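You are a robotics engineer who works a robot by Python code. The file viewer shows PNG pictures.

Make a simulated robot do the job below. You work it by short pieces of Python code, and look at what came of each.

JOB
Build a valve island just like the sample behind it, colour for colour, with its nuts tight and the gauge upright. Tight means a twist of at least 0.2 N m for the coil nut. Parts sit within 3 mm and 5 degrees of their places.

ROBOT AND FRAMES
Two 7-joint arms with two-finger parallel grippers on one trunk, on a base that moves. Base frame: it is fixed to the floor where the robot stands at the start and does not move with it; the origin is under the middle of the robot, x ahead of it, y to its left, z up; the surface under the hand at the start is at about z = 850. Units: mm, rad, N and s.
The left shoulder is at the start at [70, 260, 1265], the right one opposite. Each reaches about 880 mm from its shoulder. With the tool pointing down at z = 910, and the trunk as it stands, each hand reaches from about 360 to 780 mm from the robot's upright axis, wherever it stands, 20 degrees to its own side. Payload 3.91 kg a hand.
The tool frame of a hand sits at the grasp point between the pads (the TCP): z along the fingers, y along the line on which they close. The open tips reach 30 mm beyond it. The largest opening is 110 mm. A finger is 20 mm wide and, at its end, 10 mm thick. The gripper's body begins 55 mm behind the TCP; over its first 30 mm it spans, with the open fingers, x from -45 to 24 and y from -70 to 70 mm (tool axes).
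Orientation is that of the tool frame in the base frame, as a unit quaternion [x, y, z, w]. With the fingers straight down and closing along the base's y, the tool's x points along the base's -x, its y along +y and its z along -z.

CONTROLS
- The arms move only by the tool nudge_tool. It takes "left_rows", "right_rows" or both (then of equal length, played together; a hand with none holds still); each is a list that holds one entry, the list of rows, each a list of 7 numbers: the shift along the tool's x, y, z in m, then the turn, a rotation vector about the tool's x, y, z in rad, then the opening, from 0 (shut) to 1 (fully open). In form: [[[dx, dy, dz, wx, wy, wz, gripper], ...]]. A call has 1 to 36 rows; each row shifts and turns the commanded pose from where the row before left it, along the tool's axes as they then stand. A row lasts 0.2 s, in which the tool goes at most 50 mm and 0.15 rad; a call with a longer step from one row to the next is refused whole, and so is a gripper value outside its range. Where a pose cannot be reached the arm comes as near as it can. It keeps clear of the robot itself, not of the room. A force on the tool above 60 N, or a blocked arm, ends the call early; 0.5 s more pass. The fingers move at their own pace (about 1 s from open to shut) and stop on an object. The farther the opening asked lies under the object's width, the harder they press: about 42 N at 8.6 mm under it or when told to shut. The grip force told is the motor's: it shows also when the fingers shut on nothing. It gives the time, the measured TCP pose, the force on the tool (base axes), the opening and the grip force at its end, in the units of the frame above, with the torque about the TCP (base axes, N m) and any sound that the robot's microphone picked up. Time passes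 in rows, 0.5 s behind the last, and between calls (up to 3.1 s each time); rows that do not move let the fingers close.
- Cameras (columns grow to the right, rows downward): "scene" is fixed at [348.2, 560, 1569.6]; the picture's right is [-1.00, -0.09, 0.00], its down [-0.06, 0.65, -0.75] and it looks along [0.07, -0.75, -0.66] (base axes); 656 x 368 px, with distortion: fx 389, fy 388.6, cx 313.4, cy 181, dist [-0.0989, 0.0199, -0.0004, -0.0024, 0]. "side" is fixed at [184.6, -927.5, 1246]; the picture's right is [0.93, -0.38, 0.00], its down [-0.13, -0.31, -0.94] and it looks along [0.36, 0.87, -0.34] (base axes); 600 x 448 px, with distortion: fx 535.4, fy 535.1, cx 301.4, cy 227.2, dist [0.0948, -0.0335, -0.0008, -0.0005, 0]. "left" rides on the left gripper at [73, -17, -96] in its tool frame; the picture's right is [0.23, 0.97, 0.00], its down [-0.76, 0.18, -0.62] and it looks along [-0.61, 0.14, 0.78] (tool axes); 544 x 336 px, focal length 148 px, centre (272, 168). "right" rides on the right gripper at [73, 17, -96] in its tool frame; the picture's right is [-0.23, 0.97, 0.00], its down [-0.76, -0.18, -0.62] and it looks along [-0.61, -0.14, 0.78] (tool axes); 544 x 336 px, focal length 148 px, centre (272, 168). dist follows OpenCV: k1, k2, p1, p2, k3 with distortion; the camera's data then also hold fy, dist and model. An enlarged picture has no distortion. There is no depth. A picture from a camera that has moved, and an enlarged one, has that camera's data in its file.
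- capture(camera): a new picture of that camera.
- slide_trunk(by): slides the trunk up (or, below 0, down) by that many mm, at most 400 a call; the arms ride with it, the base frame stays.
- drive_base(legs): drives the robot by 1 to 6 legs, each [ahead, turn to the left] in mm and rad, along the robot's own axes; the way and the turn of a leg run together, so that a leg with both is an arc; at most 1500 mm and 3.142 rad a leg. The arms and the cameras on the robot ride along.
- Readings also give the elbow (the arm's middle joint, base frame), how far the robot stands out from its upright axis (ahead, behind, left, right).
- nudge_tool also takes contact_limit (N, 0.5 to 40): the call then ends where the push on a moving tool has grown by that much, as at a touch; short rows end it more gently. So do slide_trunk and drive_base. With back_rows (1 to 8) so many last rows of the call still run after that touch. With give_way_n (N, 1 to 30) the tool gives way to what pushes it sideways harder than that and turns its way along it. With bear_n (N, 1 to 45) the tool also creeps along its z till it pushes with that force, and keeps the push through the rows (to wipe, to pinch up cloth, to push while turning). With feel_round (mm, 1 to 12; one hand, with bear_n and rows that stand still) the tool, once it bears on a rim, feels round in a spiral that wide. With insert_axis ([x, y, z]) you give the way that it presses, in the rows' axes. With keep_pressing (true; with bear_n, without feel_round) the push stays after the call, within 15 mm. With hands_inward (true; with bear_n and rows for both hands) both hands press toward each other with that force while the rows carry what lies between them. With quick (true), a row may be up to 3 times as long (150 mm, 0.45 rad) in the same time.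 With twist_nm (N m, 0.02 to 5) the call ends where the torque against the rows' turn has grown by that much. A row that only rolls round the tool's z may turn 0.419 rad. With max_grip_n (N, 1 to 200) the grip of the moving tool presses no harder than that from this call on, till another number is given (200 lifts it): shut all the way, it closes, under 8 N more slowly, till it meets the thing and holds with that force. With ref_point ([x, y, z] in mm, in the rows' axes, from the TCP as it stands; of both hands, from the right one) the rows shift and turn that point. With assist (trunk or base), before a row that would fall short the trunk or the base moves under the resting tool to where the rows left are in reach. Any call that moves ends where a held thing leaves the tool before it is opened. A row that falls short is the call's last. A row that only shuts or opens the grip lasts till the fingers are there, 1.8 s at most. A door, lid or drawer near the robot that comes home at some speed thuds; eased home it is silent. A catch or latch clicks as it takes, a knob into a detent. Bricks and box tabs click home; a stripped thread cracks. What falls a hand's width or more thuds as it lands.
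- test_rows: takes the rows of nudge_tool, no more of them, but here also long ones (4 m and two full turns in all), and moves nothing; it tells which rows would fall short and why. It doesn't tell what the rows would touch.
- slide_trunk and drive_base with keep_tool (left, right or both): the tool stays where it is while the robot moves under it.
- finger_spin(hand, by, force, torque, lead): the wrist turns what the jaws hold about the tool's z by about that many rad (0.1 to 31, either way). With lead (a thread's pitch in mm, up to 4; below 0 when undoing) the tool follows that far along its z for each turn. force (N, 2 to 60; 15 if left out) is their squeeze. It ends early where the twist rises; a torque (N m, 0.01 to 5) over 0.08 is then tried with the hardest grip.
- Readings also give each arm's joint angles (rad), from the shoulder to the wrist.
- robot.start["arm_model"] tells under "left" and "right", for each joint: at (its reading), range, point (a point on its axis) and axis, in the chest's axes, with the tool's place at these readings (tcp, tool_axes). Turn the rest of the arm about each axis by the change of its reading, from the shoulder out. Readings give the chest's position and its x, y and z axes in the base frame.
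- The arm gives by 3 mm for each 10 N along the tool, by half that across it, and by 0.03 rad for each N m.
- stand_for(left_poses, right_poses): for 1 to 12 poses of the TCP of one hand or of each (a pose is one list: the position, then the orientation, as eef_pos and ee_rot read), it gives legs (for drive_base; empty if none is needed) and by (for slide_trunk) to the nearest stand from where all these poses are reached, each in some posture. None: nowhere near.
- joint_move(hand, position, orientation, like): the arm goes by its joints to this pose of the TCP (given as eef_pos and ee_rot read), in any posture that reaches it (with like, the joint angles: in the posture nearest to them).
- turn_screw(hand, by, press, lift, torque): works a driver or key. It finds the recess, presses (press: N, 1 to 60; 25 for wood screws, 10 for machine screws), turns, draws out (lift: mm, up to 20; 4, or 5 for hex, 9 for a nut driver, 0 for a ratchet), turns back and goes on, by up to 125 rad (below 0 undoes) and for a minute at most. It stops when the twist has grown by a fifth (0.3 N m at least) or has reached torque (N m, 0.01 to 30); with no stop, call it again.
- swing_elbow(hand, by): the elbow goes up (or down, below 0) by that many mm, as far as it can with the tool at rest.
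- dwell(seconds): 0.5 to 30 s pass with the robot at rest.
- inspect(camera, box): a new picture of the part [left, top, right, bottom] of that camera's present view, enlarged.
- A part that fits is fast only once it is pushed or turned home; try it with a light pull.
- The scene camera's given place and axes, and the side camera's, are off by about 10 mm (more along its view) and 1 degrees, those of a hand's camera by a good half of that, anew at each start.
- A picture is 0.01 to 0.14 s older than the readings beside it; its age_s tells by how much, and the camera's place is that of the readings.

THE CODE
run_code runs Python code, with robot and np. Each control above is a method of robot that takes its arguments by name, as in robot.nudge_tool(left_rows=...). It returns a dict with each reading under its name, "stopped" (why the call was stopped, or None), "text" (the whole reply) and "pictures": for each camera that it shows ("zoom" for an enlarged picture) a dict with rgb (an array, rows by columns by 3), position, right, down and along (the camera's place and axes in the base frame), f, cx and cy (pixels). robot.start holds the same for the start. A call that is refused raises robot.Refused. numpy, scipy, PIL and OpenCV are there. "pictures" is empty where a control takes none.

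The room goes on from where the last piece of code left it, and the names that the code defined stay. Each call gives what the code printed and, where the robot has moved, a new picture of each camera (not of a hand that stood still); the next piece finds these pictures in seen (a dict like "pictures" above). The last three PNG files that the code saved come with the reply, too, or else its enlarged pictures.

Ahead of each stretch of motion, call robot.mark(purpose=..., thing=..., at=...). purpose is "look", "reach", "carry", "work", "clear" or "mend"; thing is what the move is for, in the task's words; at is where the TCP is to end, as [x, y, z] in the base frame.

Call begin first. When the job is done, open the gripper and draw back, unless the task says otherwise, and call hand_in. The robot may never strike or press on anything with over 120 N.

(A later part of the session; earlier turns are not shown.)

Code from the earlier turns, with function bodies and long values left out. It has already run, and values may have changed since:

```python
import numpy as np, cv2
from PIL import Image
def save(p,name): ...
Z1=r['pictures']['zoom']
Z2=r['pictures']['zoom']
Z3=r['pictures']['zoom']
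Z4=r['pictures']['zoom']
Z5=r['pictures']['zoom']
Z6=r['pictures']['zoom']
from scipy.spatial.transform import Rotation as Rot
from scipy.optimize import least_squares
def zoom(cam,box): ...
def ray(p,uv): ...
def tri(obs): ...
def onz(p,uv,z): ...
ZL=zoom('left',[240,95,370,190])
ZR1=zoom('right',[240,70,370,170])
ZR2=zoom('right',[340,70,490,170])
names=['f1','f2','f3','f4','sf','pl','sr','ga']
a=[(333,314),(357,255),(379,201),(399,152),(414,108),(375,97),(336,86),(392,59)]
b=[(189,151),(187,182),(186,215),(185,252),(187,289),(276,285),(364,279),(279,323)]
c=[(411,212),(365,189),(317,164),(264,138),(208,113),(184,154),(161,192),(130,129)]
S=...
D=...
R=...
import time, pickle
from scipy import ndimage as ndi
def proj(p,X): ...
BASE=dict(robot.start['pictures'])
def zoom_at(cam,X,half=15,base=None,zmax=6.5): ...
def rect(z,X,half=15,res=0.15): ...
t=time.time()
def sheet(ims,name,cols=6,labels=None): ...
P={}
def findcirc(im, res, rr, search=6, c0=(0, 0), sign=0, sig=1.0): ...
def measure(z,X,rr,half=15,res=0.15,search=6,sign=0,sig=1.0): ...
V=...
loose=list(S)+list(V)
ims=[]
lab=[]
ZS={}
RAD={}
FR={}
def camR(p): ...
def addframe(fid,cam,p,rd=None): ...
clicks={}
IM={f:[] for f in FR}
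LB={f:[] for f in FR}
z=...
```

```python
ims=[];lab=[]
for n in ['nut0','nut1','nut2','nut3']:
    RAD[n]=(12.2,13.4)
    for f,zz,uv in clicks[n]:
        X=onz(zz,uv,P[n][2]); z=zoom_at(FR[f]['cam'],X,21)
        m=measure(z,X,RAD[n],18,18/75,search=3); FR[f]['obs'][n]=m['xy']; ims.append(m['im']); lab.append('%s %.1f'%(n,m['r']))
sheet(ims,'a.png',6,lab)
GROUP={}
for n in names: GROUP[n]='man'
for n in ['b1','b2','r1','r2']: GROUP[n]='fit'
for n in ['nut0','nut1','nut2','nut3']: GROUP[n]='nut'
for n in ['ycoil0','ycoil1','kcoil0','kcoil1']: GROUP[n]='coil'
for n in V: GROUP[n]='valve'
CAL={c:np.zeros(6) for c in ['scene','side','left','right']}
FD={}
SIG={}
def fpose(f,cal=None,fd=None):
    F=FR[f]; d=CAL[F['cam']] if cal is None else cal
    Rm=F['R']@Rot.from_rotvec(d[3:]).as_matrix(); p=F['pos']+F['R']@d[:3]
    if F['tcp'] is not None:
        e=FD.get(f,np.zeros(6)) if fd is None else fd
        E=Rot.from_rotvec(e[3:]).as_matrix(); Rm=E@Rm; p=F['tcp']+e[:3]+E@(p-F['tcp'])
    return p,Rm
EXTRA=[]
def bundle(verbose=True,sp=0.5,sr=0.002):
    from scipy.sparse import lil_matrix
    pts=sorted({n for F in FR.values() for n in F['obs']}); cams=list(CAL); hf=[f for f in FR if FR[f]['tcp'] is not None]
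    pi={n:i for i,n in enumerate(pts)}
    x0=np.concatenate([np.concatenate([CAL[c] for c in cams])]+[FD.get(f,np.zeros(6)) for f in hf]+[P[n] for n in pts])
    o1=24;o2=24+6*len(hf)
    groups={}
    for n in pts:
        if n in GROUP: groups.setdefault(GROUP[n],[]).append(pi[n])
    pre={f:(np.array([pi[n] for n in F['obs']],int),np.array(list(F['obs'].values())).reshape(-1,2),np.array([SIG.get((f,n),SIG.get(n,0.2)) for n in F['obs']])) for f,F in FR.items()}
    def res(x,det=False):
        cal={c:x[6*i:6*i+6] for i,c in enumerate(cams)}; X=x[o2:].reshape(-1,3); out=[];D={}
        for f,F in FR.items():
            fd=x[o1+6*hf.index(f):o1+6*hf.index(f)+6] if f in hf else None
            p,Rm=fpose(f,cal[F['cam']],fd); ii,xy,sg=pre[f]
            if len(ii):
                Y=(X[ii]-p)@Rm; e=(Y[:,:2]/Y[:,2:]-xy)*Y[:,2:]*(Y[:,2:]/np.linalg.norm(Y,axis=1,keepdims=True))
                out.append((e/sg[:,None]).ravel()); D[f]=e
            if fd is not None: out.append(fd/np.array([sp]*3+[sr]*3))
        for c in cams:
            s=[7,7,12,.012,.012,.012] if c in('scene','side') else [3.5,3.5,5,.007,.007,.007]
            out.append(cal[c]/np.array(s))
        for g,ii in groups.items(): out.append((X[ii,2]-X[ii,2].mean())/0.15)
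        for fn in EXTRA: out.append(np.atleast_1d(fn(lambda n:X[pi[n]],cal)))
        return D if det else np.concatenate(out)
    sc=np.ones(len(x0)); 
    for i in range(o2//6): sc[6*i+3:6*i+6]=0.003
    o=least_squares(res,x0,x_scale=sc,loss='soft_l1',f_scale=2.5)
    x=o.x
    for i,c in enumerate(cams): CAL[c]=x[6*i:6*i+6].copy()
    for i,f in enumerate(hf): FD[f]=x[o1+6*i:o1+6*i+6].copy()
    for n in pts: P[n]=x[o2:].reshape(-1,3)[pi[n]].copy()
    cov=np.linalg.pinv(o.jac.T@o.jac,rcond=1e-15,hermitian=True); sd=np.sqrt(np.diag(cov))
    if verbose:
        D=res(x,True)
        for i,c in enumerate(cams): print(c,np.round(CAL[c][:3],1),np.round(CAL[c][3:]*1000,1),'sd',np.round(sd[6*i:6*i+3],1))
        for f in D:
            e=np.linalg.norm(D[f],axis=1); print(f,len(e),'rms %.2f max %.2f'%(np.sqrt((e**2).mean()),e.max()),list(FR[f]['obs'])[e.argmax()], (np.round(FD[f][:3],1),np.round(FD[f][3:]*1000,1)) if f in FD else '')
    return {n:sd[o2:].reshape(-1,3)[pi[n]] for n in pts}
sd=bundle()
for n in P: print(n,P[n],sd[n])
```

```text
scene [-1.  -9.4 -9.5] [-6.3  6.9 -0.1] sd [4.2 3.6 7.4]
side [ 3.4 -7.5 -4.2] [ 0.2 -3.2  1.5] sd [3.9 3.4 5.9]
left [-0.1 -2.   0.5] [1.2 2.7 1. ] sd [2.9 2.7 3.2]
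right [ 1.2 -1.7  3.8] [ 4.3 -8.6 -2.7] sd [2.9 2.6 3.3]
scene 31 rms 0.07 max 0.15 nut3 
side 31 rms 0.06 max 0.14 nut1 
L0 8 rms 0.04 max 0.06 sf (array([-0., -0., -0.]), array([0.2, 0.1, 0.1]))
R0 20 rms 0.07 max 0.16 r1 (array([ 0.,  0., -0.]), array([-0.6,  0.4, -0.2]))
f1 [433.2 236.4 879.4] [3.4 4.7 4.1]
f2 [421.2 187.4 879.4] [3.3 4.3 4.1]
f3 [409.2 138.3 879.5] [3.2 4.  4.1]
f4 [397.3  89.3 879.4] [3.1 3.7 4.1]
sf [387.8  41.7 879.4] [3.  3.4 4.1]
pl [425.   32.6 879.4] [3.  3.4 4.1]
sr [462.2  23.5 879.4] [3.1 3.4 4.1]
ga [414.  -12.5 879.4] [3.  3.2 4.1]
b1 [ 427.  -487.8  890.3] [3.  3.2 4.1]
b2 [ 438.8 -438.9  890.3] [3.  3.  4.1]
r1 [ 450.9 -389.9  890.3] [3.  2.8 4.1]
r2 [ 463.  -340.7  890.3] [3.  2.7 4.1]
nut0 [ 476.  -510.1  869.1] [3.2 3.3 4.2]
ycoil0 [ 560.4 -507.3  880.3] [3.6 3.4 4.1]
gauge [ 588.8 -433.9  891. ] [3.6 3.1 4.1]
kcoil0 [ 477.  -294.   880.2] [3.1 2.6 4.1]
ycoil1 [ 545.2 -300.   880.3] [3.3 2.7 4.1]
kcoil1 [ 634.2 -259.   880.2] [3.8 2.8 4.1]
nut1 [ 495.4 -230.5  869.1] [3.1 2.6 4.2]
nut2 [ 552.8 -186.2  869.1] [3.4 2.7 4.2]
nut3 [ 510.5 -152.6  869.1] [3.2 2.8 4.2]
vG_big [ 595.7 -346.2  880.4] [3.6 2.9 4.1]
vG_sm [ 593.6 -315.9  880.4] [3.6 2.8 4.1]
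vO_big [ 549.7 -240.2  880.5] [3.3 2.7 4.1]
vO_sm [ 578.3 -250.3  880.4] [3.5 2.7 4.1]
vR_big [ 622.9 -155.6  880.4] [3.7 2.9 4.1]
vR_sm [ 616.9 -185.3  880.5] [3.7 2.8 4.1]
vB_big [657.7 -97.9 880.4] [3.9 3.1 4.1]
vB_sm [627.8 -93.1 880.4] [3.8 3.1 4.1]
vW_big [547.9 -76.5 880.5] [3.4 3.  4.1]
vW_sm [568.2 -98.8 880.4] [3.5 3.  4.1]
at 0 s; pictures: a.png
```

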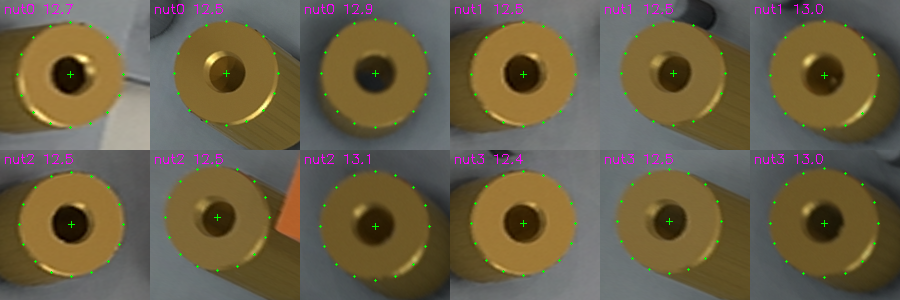

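```python
EXTRA[:]=[lambda X,cal:(np.linalg.norm(X('f1')-X('f4'))-150)/0.3]
sd=bundle()
for n in ['f1','f4','ga','b1','nut0','ycoil0','gauge','vB_big','vB_sm']: print(n,P[n],sd[n])
def fix(z,f):
    p,Rm=fpose(f); q=dict(z); q['position']=p;q['right'],q['down'],q['along']=Rm.T; return q
def grid(z,name,step=50):
    im=np.ascontiguousarray(z['rgb']).copy()
    Image.fromarray(im).save(name)
ZF=zoom('side',[295,95,415,235]); save(ZF,'a.png')
ZFr=zoom('right',[130,120,440,290]); save(ZFr,'b.png')
ZFs=zoom('scene',[325,110,405,190]); save(ZFs,'c.png')
```

```text
scene [  0.  -11.3  -2.8] [-6.2  6.7 -0. ] sd [4.1 3.2 3.4]
side [ 2.3 -9.2  0.8] [ 0.2 -3.3  1.6] sd [3.7 3.1 3.5]
left [-1.4 -1.9  0.6] [1.3 1.7 0.8] sd [2.7 2.7 3.2]
right [ 2.6 -2.1  3.3] [ 4.5 -8.5 -2.8] sd [2.7 2.6 3.2]
scene 31 rms 0.07 max 0.15 nut3 
side 31 rms 0.06 max 0.14 nut1 
L0 8 rms 0.04 max 0.07 sf (array([-0., -0., -0.]), array([0.2, 0.1, 0.1]))
R0 20 rms 0.06 max 0.16 r1 (array([-0. ,  0.1, -0.1]), array([-0.6,  0.4, -0.3]))
f1 [432.2 232.4 882.3] [3.2 2.8 3.2]
f4 [396.6  86.6 882.2] [3.  2.7 3.2]
ga [413.1 -14.4 882.2] [2.9 2.7 3.2]
b1 [ 426. -486.  893.] [2.9 2.8 3.2]
nut0 [ 474.7 -508.1  872. ] [3.  2.8 3.2]
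ycoil0 [ 558.4 -505.4  883. ] [3.  2.9 3.2]
gauge [ 586.6 -432.5  893.7] [2.9 2.9 3.2]
vB_big [654.9 -99.1 883.2] [2.9 2.9 3.2]
vB_sm [625.3 -94.4 883.2] [2.9 2.9 3.2]
at 0 s; pictures: a.png, b.png, c.png
```

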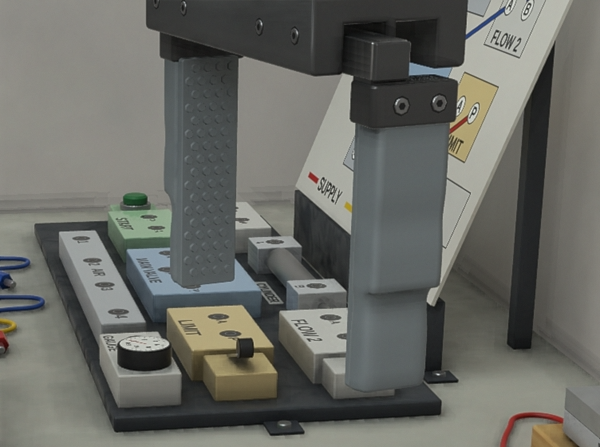

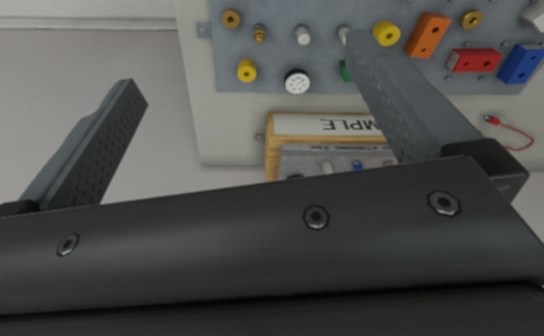

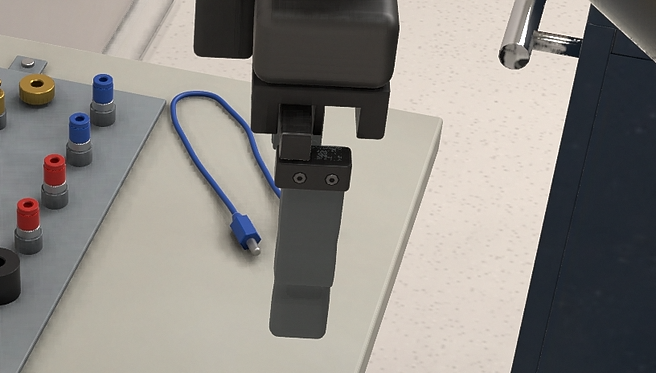

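```python
def up(z,k):
    q=dict(z); q['rgb']=cv2.resize(np.asarray(z['rgb']),None,fx=k,fy=k,interpolation=cv2.INTER_CUBIC)
    q['f']=z['f']*k;q['cx']=(z['cx']+.5)*k-.5;q['cy']=(z['cy']+.5)*k-.5; return q
def line(im,z,A,B,col=(0,255,0)):
    a,b=proj(z,A),proj(z,B); cv2.line(im,tuple(np.round(a*16).astype(int).tolist()),tuple(np.round(b*16).astype(int).tolist()),col,1,cv2.LINE_AA,4)
def fingers(im,z,pos,q,w,col=(0,255,0)):
    Rm=Rot.from_quat(q).as_matrix(); T=lambda v:np.array(pos)+Rm@np.array(v,float)
    for s in(-1,1):
        c=[(-10,s*w/2),(10,s*w/2),(10,s*(w/2+10)),(-10,s*(w/2+10))]
        for i in range(4):
            line(im,z,T(c[i]+(30,)),T(c[(i+1)%4]+(30,)),col); line(im,z,T(c[i]+(30,)),T(c[i]+(0,)),col)
st=robot.start
ims=[]
for cam,f,h,box in [('side','side','right',[300,150,410,230]),('scene','scene','left',[330,140,400,190]),('right','R0','right',[170,140,260,200]),('right','R0','right',[300,120,390,180]),('left','L0','left',[160,115,250,175]),('left','L0','left',[300,140,390,200])]:
    z=fix(zoom(cam,box),f); im=np.ascontiguousarray(z['rgb']).copy(); fingers(im,z,st[h+'_eef_pos'],st[h+'_ee_rot'],110); ims.append(im)
sheet(ims[:2],'a.png',2); sheet(ims[2:],'b.png',2)
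```

```text
at 0 s; pictures: a.png, b.png
```

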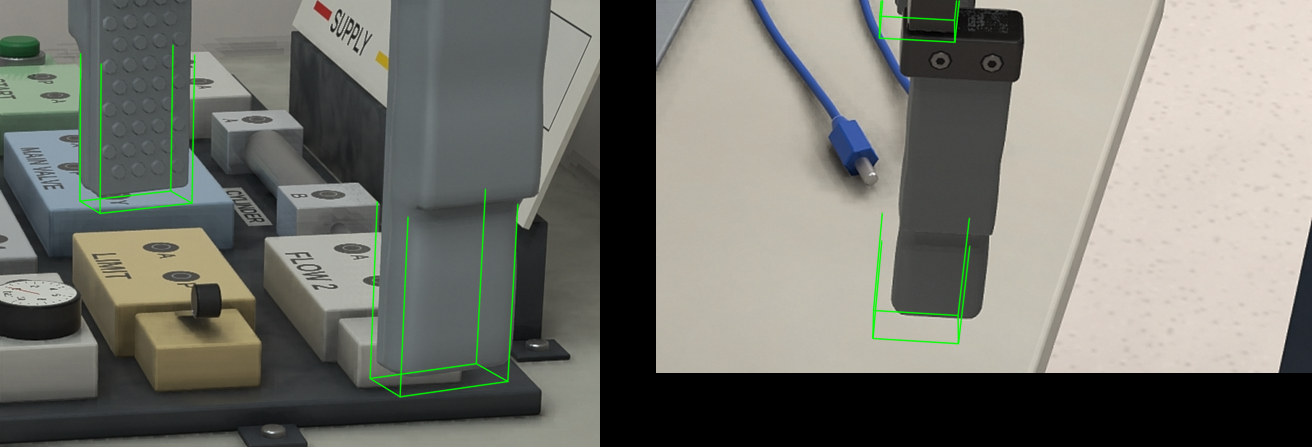

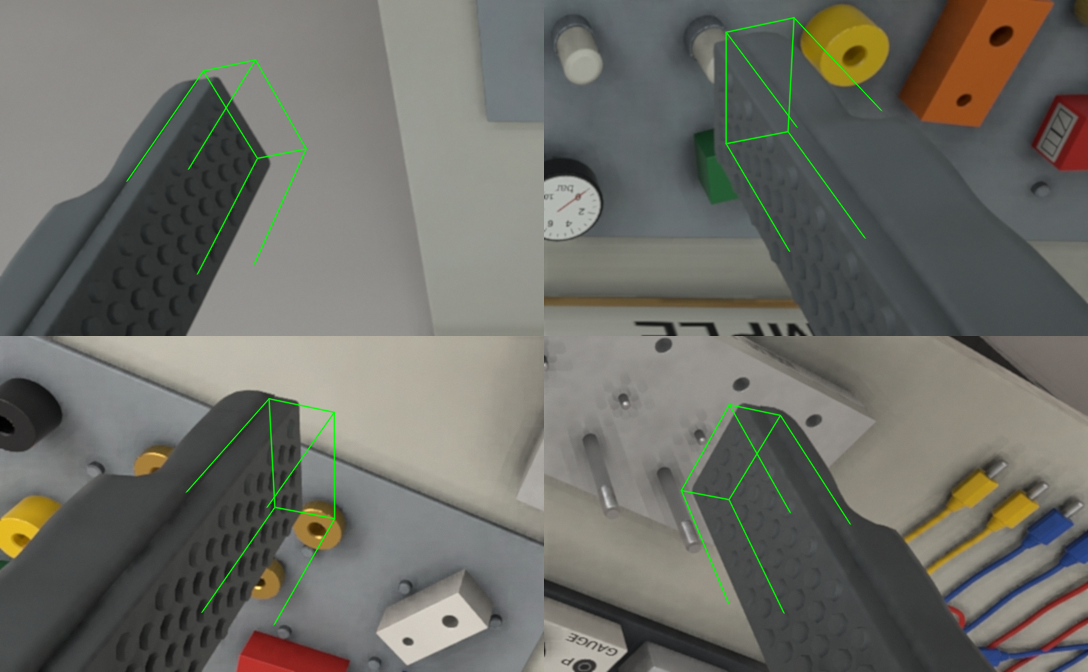

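```python
def nxy(z,uv): return np.array([(uv[0]-z['cx'])/z['f'],(uv[1]-z['cy'])/z['f']])
TO=[]
def addtool(f,hf,z,pt,uv,s=0.7): TO.append((f,hf,np.array(pt,float),nxy(z,uv),s))
z=zoom('right',[170,140,260,200]); addtool('R0','R0',z,(10,-55,30),(219,75)); addtool('R0','R0',z,(-10,-55,30),(272,161))
z=zoom('right',[300,120,390,180]); addtool('R0','R0',z,(10,55,30),(170,42)); addtool('R0','R0',z,(-10,55,30),(172,153))
z=zoom('left',[160,115,250,175]); addtool('L0','L0',z,(10,-55,30),(299,65)); addtool('L0','L0',z,(-10,-55,30),(302,174))
z=zoom('left',[300,140,390,200]); addtool('L0','L0',z,(10,55,30),(194,67)); addtool('L0','L0',z,(-10,55,30),(148,153))
z=zoom('side',[300,150,410,230]); addtool('side','R0',z,(10,55,30),(101,194),1); addtool('side','R0',z,(-10,55,30),(189,187),1)
z=zoom('scene',[330,140,400,190]); addtool('scene','L0',z,(10,65,30),(981-656,319),1); addtool('scene','L0',z,(-10,65,30),(891-656,315),1)
def toolres(X,cal):
    out=[]
    for f,hf,pt,xy,s in TO:
        p,Rm=fpose(f,cal[FR[f]['cam']],np.zeros(6)); W=FR[hf]['tcp']+Rot.from_quat(FR[hf]['q']).apply(pt)
        Y=(W-p)@Rm; out.append((Y[:2]/Y[2]-xy)*Y[2]*Y[2]/np.linalg.norm(Y)/s)
    return np.concatenate(out)
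EXTRA.append(toolres)
sd=bundle(); print(toolres(None,CAL).reshape(-1,2))
for n in P: print(n,P[n],sd[n])
```

```text
scene [-6.4 -6.1 -0.3] [-6.6  9.7  2.1] sd [1.6 1.  1.9]
side [ 0.9 -5.8  7.7] [0.2 0.3 2.5] sd [1.3 0.8 1.4]
left [ 0.  -2.3  8.8] [0.2 2.4 3.8] sd [0.7 0.7 0.7]
right [ 6.7 -4.9  8.5] [  3.7 -10.1  -0.2] sd [0.5 0.6 0.7]
scene 31 rms 0.07 max 0.15 nut3 
side 31 rms 0.06 max 0.13 nut1 
L0 8 rms 0.04 max 0.06 f1 (array([-0.1, -0.1,  0.1]), array([ 0.4,  0.1, -0.2]))
R0 20 rms 0.07 max 0.17 r1 (array([0.1, 0.2, 0.1]), array([-0.6,  0.3, -0.8]))
[[-0.  -0.5]
 [ 0.6  0.6]
 [-0.3 -0.7]
 [-0.5  0.1]
 [ 0.6 -0.3]
 [ 0.7  0.7]
 [ 0.1 -0.8]
 [-1.2  0.3]
 [-0.8 -0.2]
 [ 0.2 -0.8]
 [-0.7  0. ]
 [ 0.3 -0.2]]
f1 [436.8 234.9 877.4] [1.  1.  0.7]
f2 [424.8 186.4 877.3] [0.9 0.9 0.7]
f3 [412.8 137.8 877.4] [0.8 0.9 0.7]
f4 [400.8  89.4 877.3] [0.8 0.8 0.7]
sf [391.2  42.2 877.4] [0.7 0.7 0.7]
pl [428.   33.1 877.4] [0.7 0.8 0.7]
sr [464.9  24.  877.4] [0.7 0.8 0.7]
ga [416.9 -11.5 877.4] [0.6 0.7 0.7]
b1 [ 428.1 -482.2  888.1] [0.7 0.6 0.7]
b2 [ 440.  -433.8  888.1] [0.6 0.6 0.7]
r1 [ 452.1 -385.4  888.1] [0.6 0.6 0.6]
r2 [ 464.3 -336.7  888.2] [0.6 0.6 0.6]
nut0 [ 476.6 -504.4  867.2] [0.7 0.7 0.7]
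ycoil0 [ 560.2 -502.   878.2] [0.8 0.8 0.7]
gauge [ 588.6 -429.3  888.9] [0.7 0.8 0.7]
kcoil0 [ 478.4 -290.5  878.1] [0.6 0.6 0.7]
ycoil1 [ 545.9 -296.6  878.2] [0.6 0.7 0.7]
kcoil1 [ 634.1 -256.4  878.2] [0.7 0.8 0.7]
nut1 [ 496.8 -227.7  867.2] [0.6 0.6 0.7]
nut2 [ 553.8 -184.   867.2] [0.6 0.7 0.7]
nut3 [ 512.  -150.6  867.2] [0.6 0.7 0.7]
vG_big [ 595.8 -342.5  878.4] [0.7 0.8 0.7]
vG_sm [ 593.8 -312.6  878.4] [0.7 0.8 0.7]
vO_big [ 550.6 -237.4  878.4] [0.6 0.7 0.7]
vO_sm [ 578.8 -247.5  878.4] [0.7 0.7 0.7]
vR_big [ 623.4 -153.9  878.4] [0.7 0.8 0.7]
vR_sm [ 617.3 -183.3  878.4] [0.7 0.8 0.7]
vB_big [658.  -96.8 878.4] [0.8 0.9 0.7]
vB_sm [628.4 -92.  878.4] [0.7 0.9 0.7]
vW_big [549.3 -75.3 878.4] [0.7 0.8 0.7]
vW_sm [569.4 -97.5 878.4] [0.7 0.8 0.7]
at 0 s; pictures: 228_zoom.png, 229_zoom.png, 230_zoom.png
```

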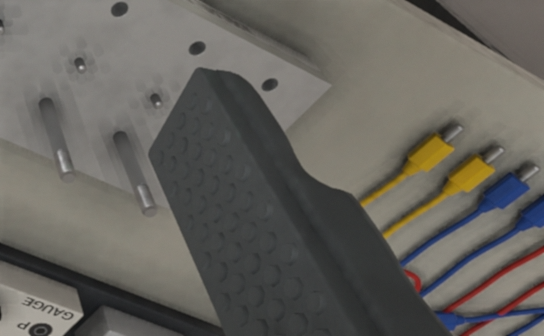

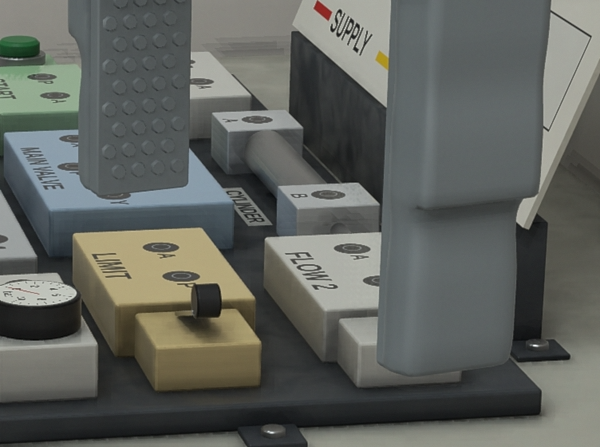

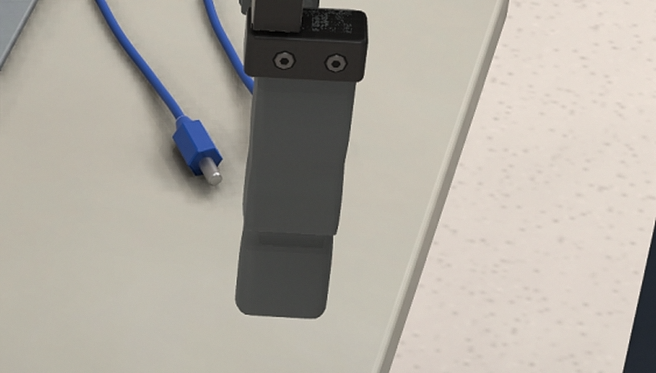

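```python
def cbase(f): return fix(BASE[FR[f]['cam']],f)
def zoomf(f,X,half=15,zmax=6.5,tall=0):
    p=cbase(f); H,W=p['rgb'].shape[:2]
    C=np.array([np.array(X)+[a*half,b*half,c] for a in(-1,1) for b in(-1,1) for c in(-tall,tall)])
    uv=proj(p,C); c=(uv.min(0)+uv.max(0))/2; s=(uv.max(0)-uv.min(0))
    w=min(max(s[0],s[1]*W/H,W/zmax),W); h=w*H/W
    l=np.clip(c[0]-w/2,0,W-w); t=np.clip(c[1]-h/2,0,H-h)
    return fix(zoom(FR[f]['cam'],[l,t,l+w,t+h]),f)
def elev(z,X,z0,z1,half=22,res=0.15,label=''):
    d=np.array(X[:2])-z['position'][:2]; d/=np.linalg.norm(d); r=np.array([d[1],-d[0]])
    s=np.arange(-half,half,res); h=np.arange(z1,z0,-res)
    G=np.stack(np.broadcast_arrays(X[0]+r[0]*s[None,:],X[1]+r[1]*s[None,:],h[:,None]),-1)
    uv=proj(z,G.reshape(-1,3)).reshape(len(h),len(s),2).astype(np.float32)
    im=cv2.remap(np.asarray(z['rgb']),uv[...,0],uv[...,1],cv2.INTER_CUBIC)
    for zz in range(int(np.ceil(z0/5))*5,int(z1)+1,5):
        v=int(round((z1-zz)/res)); cv2.line(im,(0,v),(14 if zz%10==0 else 7,v),(0,255,0),1); cv2.line(im,(len(s)-14,v),(len(s),v),(0,255,0),1)
        if zz%10==0:
            cv2.putText(im,str(zz),(16,v+4),0,0.35,(0,255,0),1)
            im[v:v+1,45::6]=(0,255,0)
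    for k in range(-20,21,5):
        u=int(round((k+half)/res)); cv2.line(im,(u,len(h)-(12 if k%10==0 else 6)),(u,len(h)),(0,255,0),1)
    im[::6,int(round(half/res))]=(0,255,0)
    cv2.putText(im,label,(50,13),0,0.45,(255,0,255),1)
    return im
F4=fix(Z4,'scene');F5=fix(Z5,'side');F6=fix(Z6,'scene');F3=fix(Z3,'side');FL=fix(ZL,'L0');F1=fix(Z1,'scene');F2=fix(Z2,'side');FR1=fix(ZR1,'R0')
for i,(u,v) in enumerate(zip([(246,245),(276,187),(302,135),(326,88)],[(310,28),(313,53),(317,81),(321,113)])):
    P['st%d'%(i+1)],e=tri([(F4,u),(F5,v)]); print('stud',P['st%d'%(i+1)],e)
for i,(u,v) in enumerate(zip([(290,294),(317,236),(340,184),(362,135)],[(256,132),(257,163),(259,195),(260,231)])):
    P['pin%d'%(i+1)],e=tri([(F4,u),(F5,v)]); print('pin',P['pin%d'%(i+1)],e)
for n,u,v,w in [('sil1',(404,60),(282,214),(266,207)),('sil2',(385,90),(255,168),None),('plug',(423,30),(315,264),(180,211))]:
    P[n],e=tri([(F6,u),(F3,v)]+([(FR1,w)] if w else [])); print(n,P[n],e)
for n,u,v in [('S_n4',(316,67),(430,119)),('S_n1',(217,154),(290,42)),('S_ga',(396,60),(484,266)),('S_f4',(385,116),(303,198)),('S_f1',(294,207),(183,109)),('S_sf',(406,88),(355,226)),('S_pl',(371,77),(430,213)),('S_v4',(352,111),(366,191)),('S_v1',(257,198),(236,104))]:
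    P[n],e=tri([(F1,u),(F2,v)]); print(n,P[n],e)
ims=[elev(zoomf('side',[P[n][0],P[n][1],870],22,tall=25),P[n],845,900,label=n) for n in ['b1','sil1','plug','gauge','nut0','ycoil0']]
sheet(ims,'a.png',3)
```

```text
stud [499.  218.8 939.8] [0.4, 0.4]
stud [486.6 170.5 940.3] [0.2, 0.2]
stud [474.9 122.6 940.3] [0.2, 0.2]
stud [462.9  74.5 939.6] [0.3, 0.3]
pin [470.1 226.2 886.2] [0.2, 0.2]
pin [457.6 177.5 885.7] [0.0, 0.0]
pin [446.1 129.8 885.6] [0.0, 0.0]
pin [433.7  80.6 885.6] [0.1, 0.1]
sil1 [ 517.2 -411.3  891.7] [0.8, 1.0, 1.2]
sil2 [ 531.5 -351.9  891.3] [0.8, 0.8]
plug [ 503.  -469.9  895.9] [1.0, 0.6, 1.0]
S_n4 [ 782.  -375.4 1009.4] [0.1, 0.1]
S_n1 [ 818.6 -229.4 1009.5] [0.1, 0.1]
S_ga [ 736.4 -460.6  970.2] [0.1, 0.1]
S_f4 [ 719.5 -360.2  969.8] [0.4, 0.4]
S_f1 [ 756.3 -214.   970. ] [0.2, 0.2]
S_sf [ 711.1 -405.6  972.9] [0.3, 0.3]
S_pl [ 747.7 -415.3  977.5] [0.4, 0.4]
S_v4 [ 753.7 -366.7  970.2] [1.4, 1.4]
S_v1 [ 790.4 -221.1  971.5] [0.3, 0.3]
at 0 s; pictures: a.png
```

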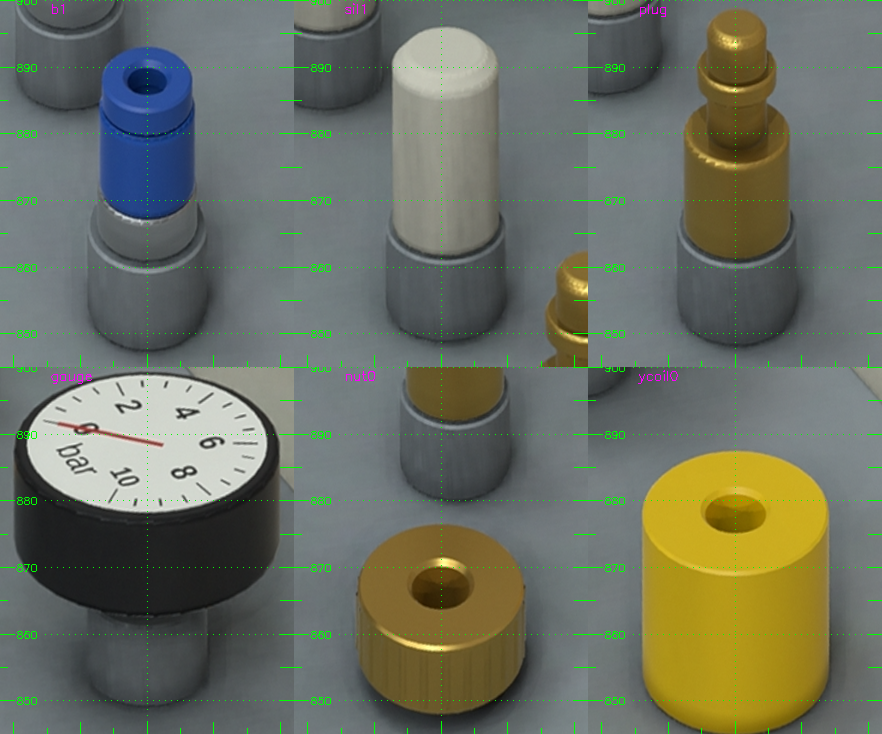

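```python
ims=[elev(zoomf('side',[P[n][0],P[n][1],zc],20,tall=35),P[n],zc-40,zc+40,label=n) for n,zc in [('S_n4',980),('S_ga',960),('S_pl',960),('S_f4',960)]]
sheet(ims,'a.png',4)
ims=[elev(zoomf(f,[P[n][0],P[n][1],zc],10,tall=35),P[n],zc-40,zc+40,half=15,res=0.1,label=n) for f,n,zc in [('side','st4',910),('scene','st1',910),('L0','st4',910),('side','pin4',900)]]
sheet(ims,'b.png',4)
ims=[rect(zoomf(f,P[n],25),P[n],24,0.15) for n in ['S_ga','gauge'] for f in ['scene','side']]
for n in 'GWRB':
    X=(P['v%s_big'%n]+P['v%s_sm'%n])/2; ims.append(rect(zoomf('scene',X,45),X,48,0.3))
sheet(ims,'c.png',4)
```

```text
at 0 s; pictures: a.png, b.png, c.png
```

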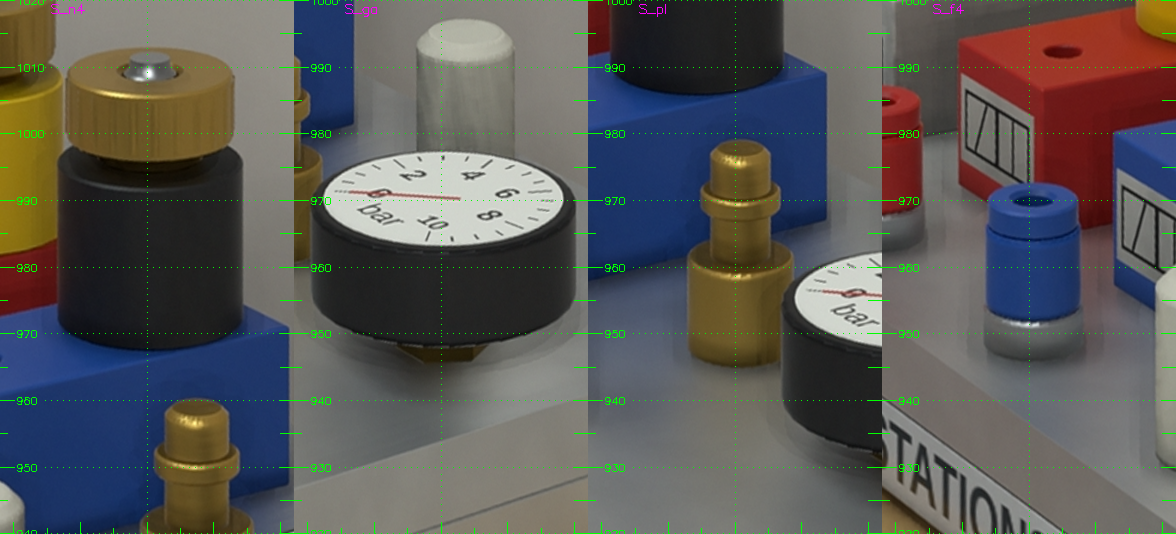

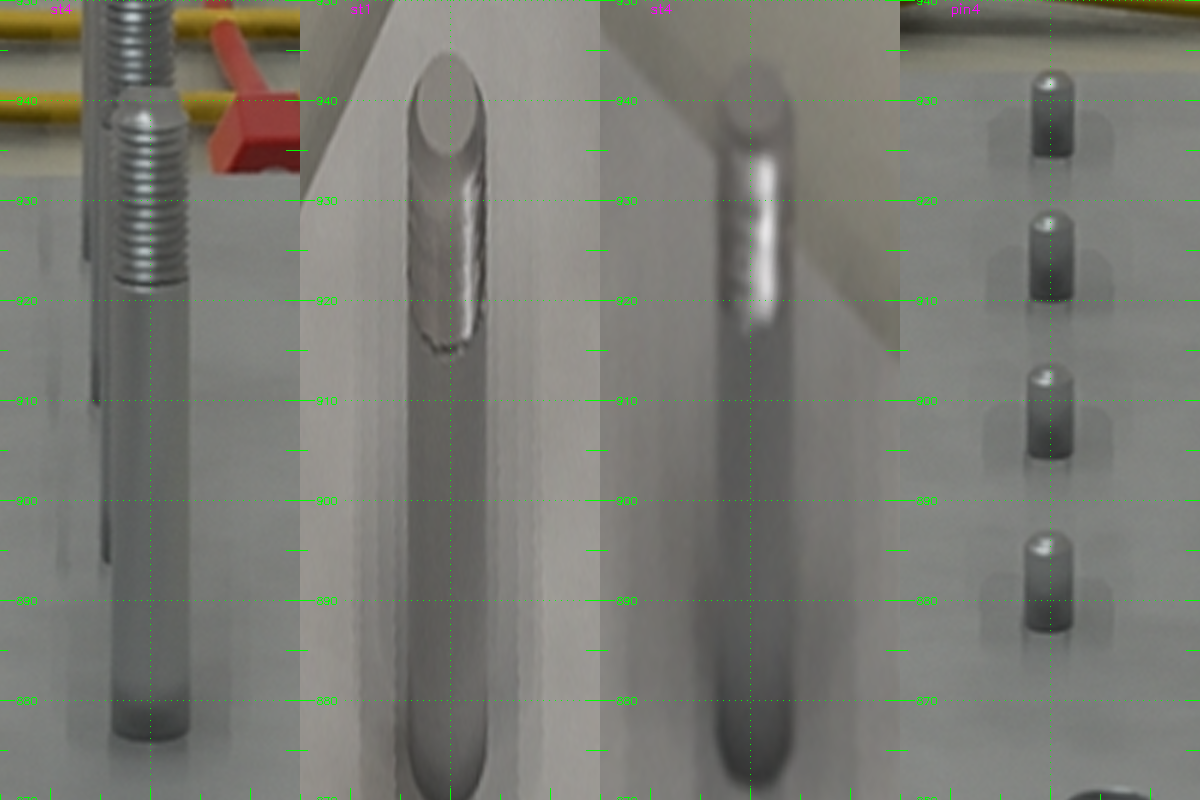

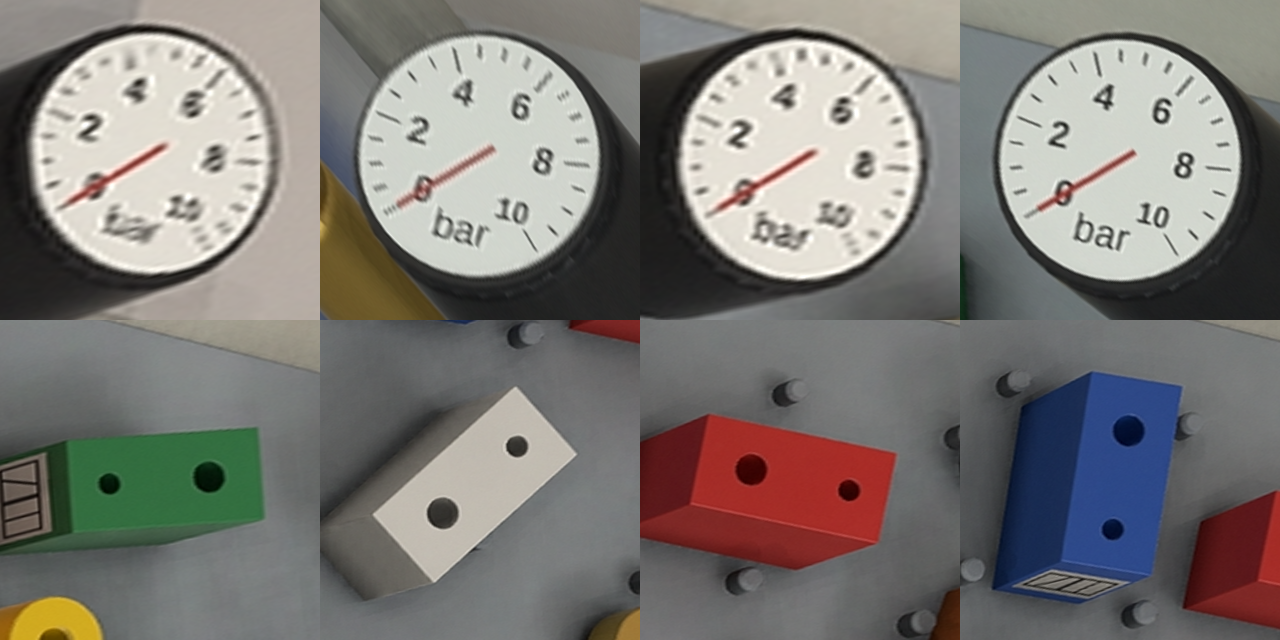

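```python
AM=robot.start['arm_model']
def fk(h,q):
    m=AM[h]; Rm=np.eye(3); t=np.zeros(3); pts=[];axs=[]
    for i in range(7):
        a=np.array(m['axis'][i],float);a/=np.linalg.norm(a); p=np.array(m['point'][i],float)
        pts.append(Rm@p+t); axs.append(Rm@a)
        E=Rot.from_rotvec(a*(q[i]-m['at'][i])).as_matrix(); t=Rm@(p-E@p)+t; Rm=Rm@E
    return Rm@np.array(m['tcp'])+t, Rm@np.array(m['tool_axes']).T, np.array(pts), np.array(axs)
R0m=np.diag([-1.,1,-1])
def Ry(psi): return Rot.from_euler('z',psi,degrees=True).as_matrix()@R0m
def yaw_of(q):
    M=Rot.from_quat(q).as_matrix()@R0m.T; return np.degrees(np.arctan2(M[1,0]-M[0,1],M[0,0]+M[1,1]))
CH=np.array([-0.5,0.2,1265.2])
def ik(h,q,pos,Rd,n=40):
    q=np.array(q,float); p0,R0_,_,_=fk(h,q); rv=Rot.from_matrix(Rd@R0_.T).as_rotvec(); rng=np.array(AM[h]['range'])
    for s in np.r_[np.linspace(0,1,n),1,1,1]:
        pd=p0+(np.array(pos)-CH-p0)*s; Rs=Rot.from_rotvec(rv*s).as_matrix()@R0_
        p,Rm,pts,axs=fk(h,q); J=np.vstack([np.cross(axs,p-pts).T/300,axs.T])
        e=np.r_[(pd-p)/300,Rot.from_matrix(Rs@Rm.T).as_rotvec()]
        q=np.clip(q+J.T@np.linalg.solve(J@J.T+1e-4*np.eye(6),e),rng[:,0],rng[:,1])
    p,Rm,pts,axs=fk(h,q); return q,np.linalg.norm(p+CH-pos),pts+CH
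np.set_printoptions(precision=2,suppress=True,linewidth=150)
for tgt in [(230,450,1080),(150,480,1000),(280,380,1000),(200,430,980),(300,330,1060)]:
    for ps in(0,40):
        q,e,pts=ik('left',st['left_joint angles'],tgt,Ry(ps)); print(tgt,ps,q,round(e,1),pts[3].round(),pts[5].round())
def longrows(p0,M0,wps,g=1):
    rows=[];p=np.array(p0,float);M=M0
    for pos,psi in wps:
        M1=Ry(psi); rows.append(list(M.T@(np.array(pos)-p)/1000)+list(Rot.from_matrix(M.T@M1).as_rotvec())+[g]); p=np.array(pos,float);M=M1
    return [[[float(v) for v in r] for r in rows]]
ML=Rot.from_quat(st['left_ee_rot']).as_matrix(); MR=Rot.from_quat(st['right_ee_rot']).as_matrix()
print(robot.test_rows(left_rows=longrows(st['left_eef_pos'],ML,[((200,450,1030),30)]))['text'])
print(robot.test_rows(right_rows=longrows(st['right_eef_pos'],MR,[((428,-482,902),-14),((428,-482,970),-14),((425,186,970),-14),((425,186,913),-14)]))['text'])
q=st['right_joint angles']
for tgt,ps in [((428,-482,902),-14),((425,186,913),-14),((499,219,960),-14),((595,-330,892),-14),((645,-95,892),-14),((560,-86,892),60)]:
    q,e,pts=ik('right',q,tgt,Ry(ps)); print(tgt,ps,q,round(e,1),pts[3].round(),pts[5].round())
```

```text
(230, 450, 1080) 0 [ 2.63  1.53 -2.1   2.51 -1.47  0.58 -3.  ] 102.1 [ 104.  637. 1295.] [ 283.  457. 1304.]
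(230, 450, 1080) 40 [ 2.72  1.59 -2.01  2.51 -1.47  0.58 -2.96] 133.1 [  90.  639. 1279.] [ 268.  465. 1331.]
(150, 480, 1000) 0 [ 1.8   1.86 -1.61  2.51 -1.47  0.27 -3.  ] 89.5 [  -8.  632. 1246.] [ 213.  510. 1211.]
(150, 480, 1000) 40 [ 1.6   1.95 -1.52  2.51 -1.47  0.09 -3.  ] 60.6 [ -42.  623. 1264.] [ 183.  523. 1202.]
(280, 380, 1000) 0 [ 2.05  1.2  -2.19  2.51 -1.34 -0.08 -3.  ] 46.0 [ 220.  604. 1322.] [ 315.  398. 1190.]
(280, 380, 1000) 40 [ 2.1   1.18 -2.27  2.51 -1.3  -0.09 -2.61] 46.4 [ 224.  601. 1332.] [ 315.  396. 1190.]
(200, 430, 980) 0 [ 2.23  1.63 -2.29  2.51 -1.47 -0.06 -3.  ] 63.9 [  81.  640. 1248.] [ 251.  469. 1168.]
(200, 430, 980) 40 [ 2.27  1.64 -2.33  2.51 -1.47 -0.09 -2.87] 70.0 [  79.  640. 1245.] [ 251.  469. 1168.]
(300, 330, 1060) 0 [ 2.19  0.99 -2.06  2.51 -1.29  0.17 -3.  ] 59.7 [ 265.  563. 1385.] [ 348.  342. 1262.]
(300, 330, 1060) 40 [ 2.21  0.99 -2.1   2.51 -1.28  0.16 -2.36] 60.3 [ 265.  561. 1390.] [ 348.  342. 1262.]
left hand would fall short: row 1 (row 1: joint 4 at its end (1 is at the shoulder); short by 383.0 mm and 0.401 rad; the last pose is in reach with the trunk moved by 150.0 mm; with assist the robot looks for a place from which the rows are in reach)
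right hand would fall short: row 3, 4 (row 3: joint 1, 7 at its end (1 is at the shoulder); short by 535.0 mm and 0.0 rad; no clear posture reaches the last pose from here; it does with the tool turned by [0.262, -0.07, 0.0] rad about the base axes; with assist the robot looks for a place from which the rows are in reach)
(428, -482, 902) -14 [-1.1   2.21  0.34  1.87 -0.7   0.05  2.6 ] 0.0 [ 292. -557. 1346.] [ 428. -482. 1092.]
(425, 186, 913) -14 [-1.15  2.57  1.33  2.1  -1.38 -0.08  3.  ] 463.1 [ 377. -440. 1394.] [ 457. -216. 1290.]
(499, 219, 960) -14 [-1.15  2.57  1.43  1.87 -1.43  0.    3.  ] 489.3 [ 376. -440. 1397.] [ 503. -226. 1334.]
(595, -330, 892) -14 [-1.15  2.57  0.6   1.45 -0.7   0.3   2.84] 122.6 [ 378. -451. 1375.] [ 596. -389. 1183.]
(645, -95, 892) -14 [-1.15  2.57  0.96  1.4  -0.94  0.2   3.  ] 297.4 [ 379. -444. 1384.] [ 614. -332. 1265.]
(560, -86, 892) 60 [-1.15  2.57  0.9   1.68 -0.85  0.09  2.04] 240.0 [ 379. -445. 1382.] [ 563. -289. 1219.]
at 0 s; pictures: scene, side
```

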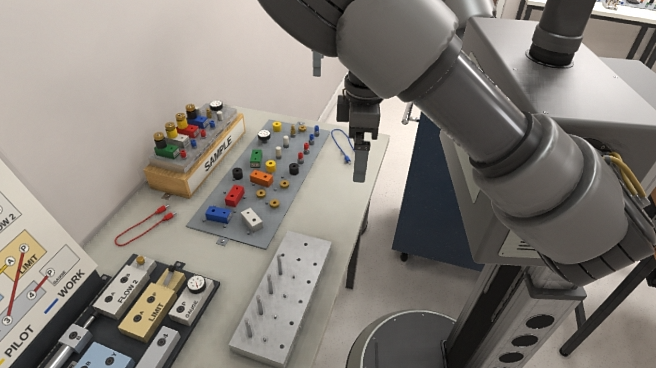

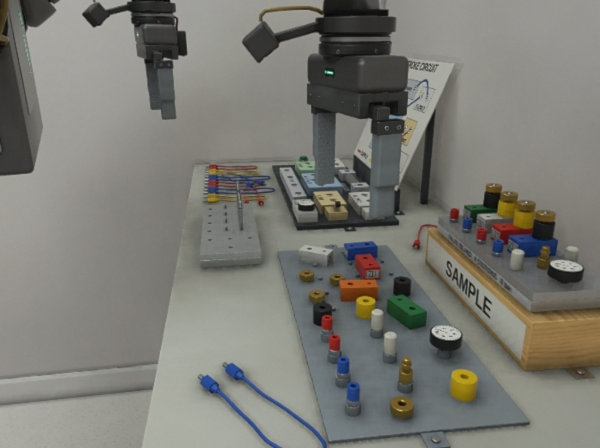

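```python
def quat(psi): return [float(v) for v in Rot.from_matrix(Ry(psi)).as_quat()]
def pose(p,psi): return [float(v) for v in p]+quat(psi)
T=[((428,-482,902),-14),((560,-502,892),-14),((589,-429,906),-14),((634,-256,892),-14),((645,-95,892),-10),((595,-330,892),-86),((620,-167,892),78),((437,235,913),-14),((499,219,990),-14),((391,42,913),-14),((417,-11,915),-14),((463,74,990),-14)]
for h in ['left','right']:
    r=robot.stand_for(**{h+'_poses':[pose(*t) for t in T]}); print(h,r['text'])
rng_=np.random.default_rng(0)
def iksol(h,pos,Rd,q0,it=60):
    q=np.array(q0,float); rg=np.array(AM[h]['range'])
    for k in range(it):
        p,Rm,pts,axs=fk(h,q); J=np.vstack([np.cross(axs,p-pts).T/300,axs.T])
        e=np.r_[(pos-p)/300,Rot.from_matrix(Rd@Rm.T).as_rotvec()]
        if np.linalg.norm(e)<1e-4: break
        dq=J.T@np.linalg.solve(J@J.T+1e-3*np.eye(6),e); dq*=min(1,0.5/np.abs(dq).max()); q=q+dq
    q=(q-rg.mean(1)+np.pi)%(2*np.pi)-np.pi+rg.mean(1)
    return q,np.linalg.norm(e),np.minimum(q-rg[:,0],rg[:,1]-q),pts
for h in ['right','left']:
  for pos,ps in T:
    sols=[]
    for k in range(40):
        rg=np.array(AM[h]['range']); q,e,mg,pts=iksol(h,np.array(pos)-CH,Ry(ps),rng_.uniform(rg[:,0],rg[:,1]))
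        if e<1e-3: sols.append((mg[:6].min(),q,pts[3]+CH))
    sols.sort(key=lambda s:-s[0])
    print(h,pos,ps,[(round(s[0],2),s[1],s[2].round()) for s in sols[:1]])
```

```text
left legs: [[0.0, 1.25], [-237.2, 0.0], [0.0, -2.297]]
by: 0.0
right legs: [[0.0, 0.524]]
by: -200.0
right (428, -482, 902) -14 [(np.float64(0.39), array([ 1.68, -0.01,  2.11,  1.84,  1.02, -0.03, -3.12]), array([ 447., -284., 1292.]))]
right (560, -502, 892) -14 [(np.float64(0.42), array([ 1.61,  0.1 ,  2.13,  1.21,  1.05,  0.23, -2.68]), array([ 444., -322., 1264.]))]
right (589, -429, 906) -14 [(np.float64(0.21), array([ 1.53, -0.09,  1.89,  1.17,  1.26,  0.09, -2.42]), array([ 448., -253., 1242.]))]
right (634, -256, 892) -14 [(np.float64(0.41), array([ 1.59,  0.31, -2.15,  1.09, -1.06,  0.28,  2.65]), array([ 438., -352., 1257.]))]
right (645, -95, 892) -10 [(np.float64(0.33), array([ 1.54, -0.07, -2.15,  0.76, -1.13,  0.38,  2.67]), array([ 444., -207., 1235.]))]
right (595, -330, 892) -86 [(np.float64(0.4), array([ 1.61,  0.54, -2.12,  1.3 , -1.07,  0.17, -2.42]), array([ 408., -431., 1264.]))]
right (620, -167, 892) 78 [(np.float64(0.19), array([ 1.68,  0.12, -2.37,  1.19, -0.85,  0.37,  1.38]), array([ 448., -283., 1285.]))]
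right (437, 235, 913) -14 [(np.float64(-0.26), array([ 0.62, -0.66, -0.7 ,  0.98, -0.04, -1.85,  1.21]), array([ 254.,  -11., 1047.]))]
right (499, 219, 990) -14 [(np.float64(-0.31), array([ 0.86, -0.71, -0.4 ,  0.87, -0.28, -1.93,  1.3 ]), array([ 299.,   -4., 1104.]))]
right (391, 42, 913) -14 [(np.float64(0.19), array([ 1.55, -0.14, -1.87,  1.75, -1.28, -0.07, -2.59]), array([ 439., -176., 1250.]))]
right (417, -11, 915) -14 [(np.float64(0.34), array([ 1.71, -0.06, -2.09,  1.84, -1.03,  0.  , -2.61]), array([ 444., -211., 1302.]))]
right (463, 74, 990) -14 [(np.float64(0.19), array([ 1.77, -0.21, -1.89,  1.48, -1.22,  0.22, -2.76]), array([ 428., -151., 1326.]))]
left (428, -482, 902) -14 []
left (560, -502, 892) -14 []
left (589, -429, 906) -14 []
left (634, -256, 892) -14 []
left (645, -95, 892) -10 []
left (595, -330, 892) -86 []
left (620, -167, 892) 78 []
left (437, 235, 913) -14 [(np.float64(0.28), array([ 1.63,  0.59, -2.01,  2.06, -1.18, -0.14,  2.76]), array([ 400.,  447., 1271.]))]
left (499, 219, 990) -14 [(np.float64(0.35), array([ 1.87,  0.48, -2.11,  1.9 , -1.12,  0.13,  2.7 ]), array([ 405.,  413., 1354.]))]
left (391, 42, 913) -14 [(np.float64(0.07), array([ 1.48,  0.09, -1.79,  1.96, -1.39, -0.17, -3.09]), array([ 447.,  264., 1225.]))]
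left (417, -11, 915) -14 [(np.float64(0.29), array([ 1.7 , -0.11, -2.07,  1.78, -1.05,  0.02, -3.09]), array([ 441.,  192., 1298.]))]
left (463, 74, 990) -14 [(np.float64(0.41), array([ 1.88,  0.13, -2.06,  1.89, -1.06,  0.15,  3.05]), array([ 435.,  283., 1365.]))]
at 0 s; pictures: scene, side
```

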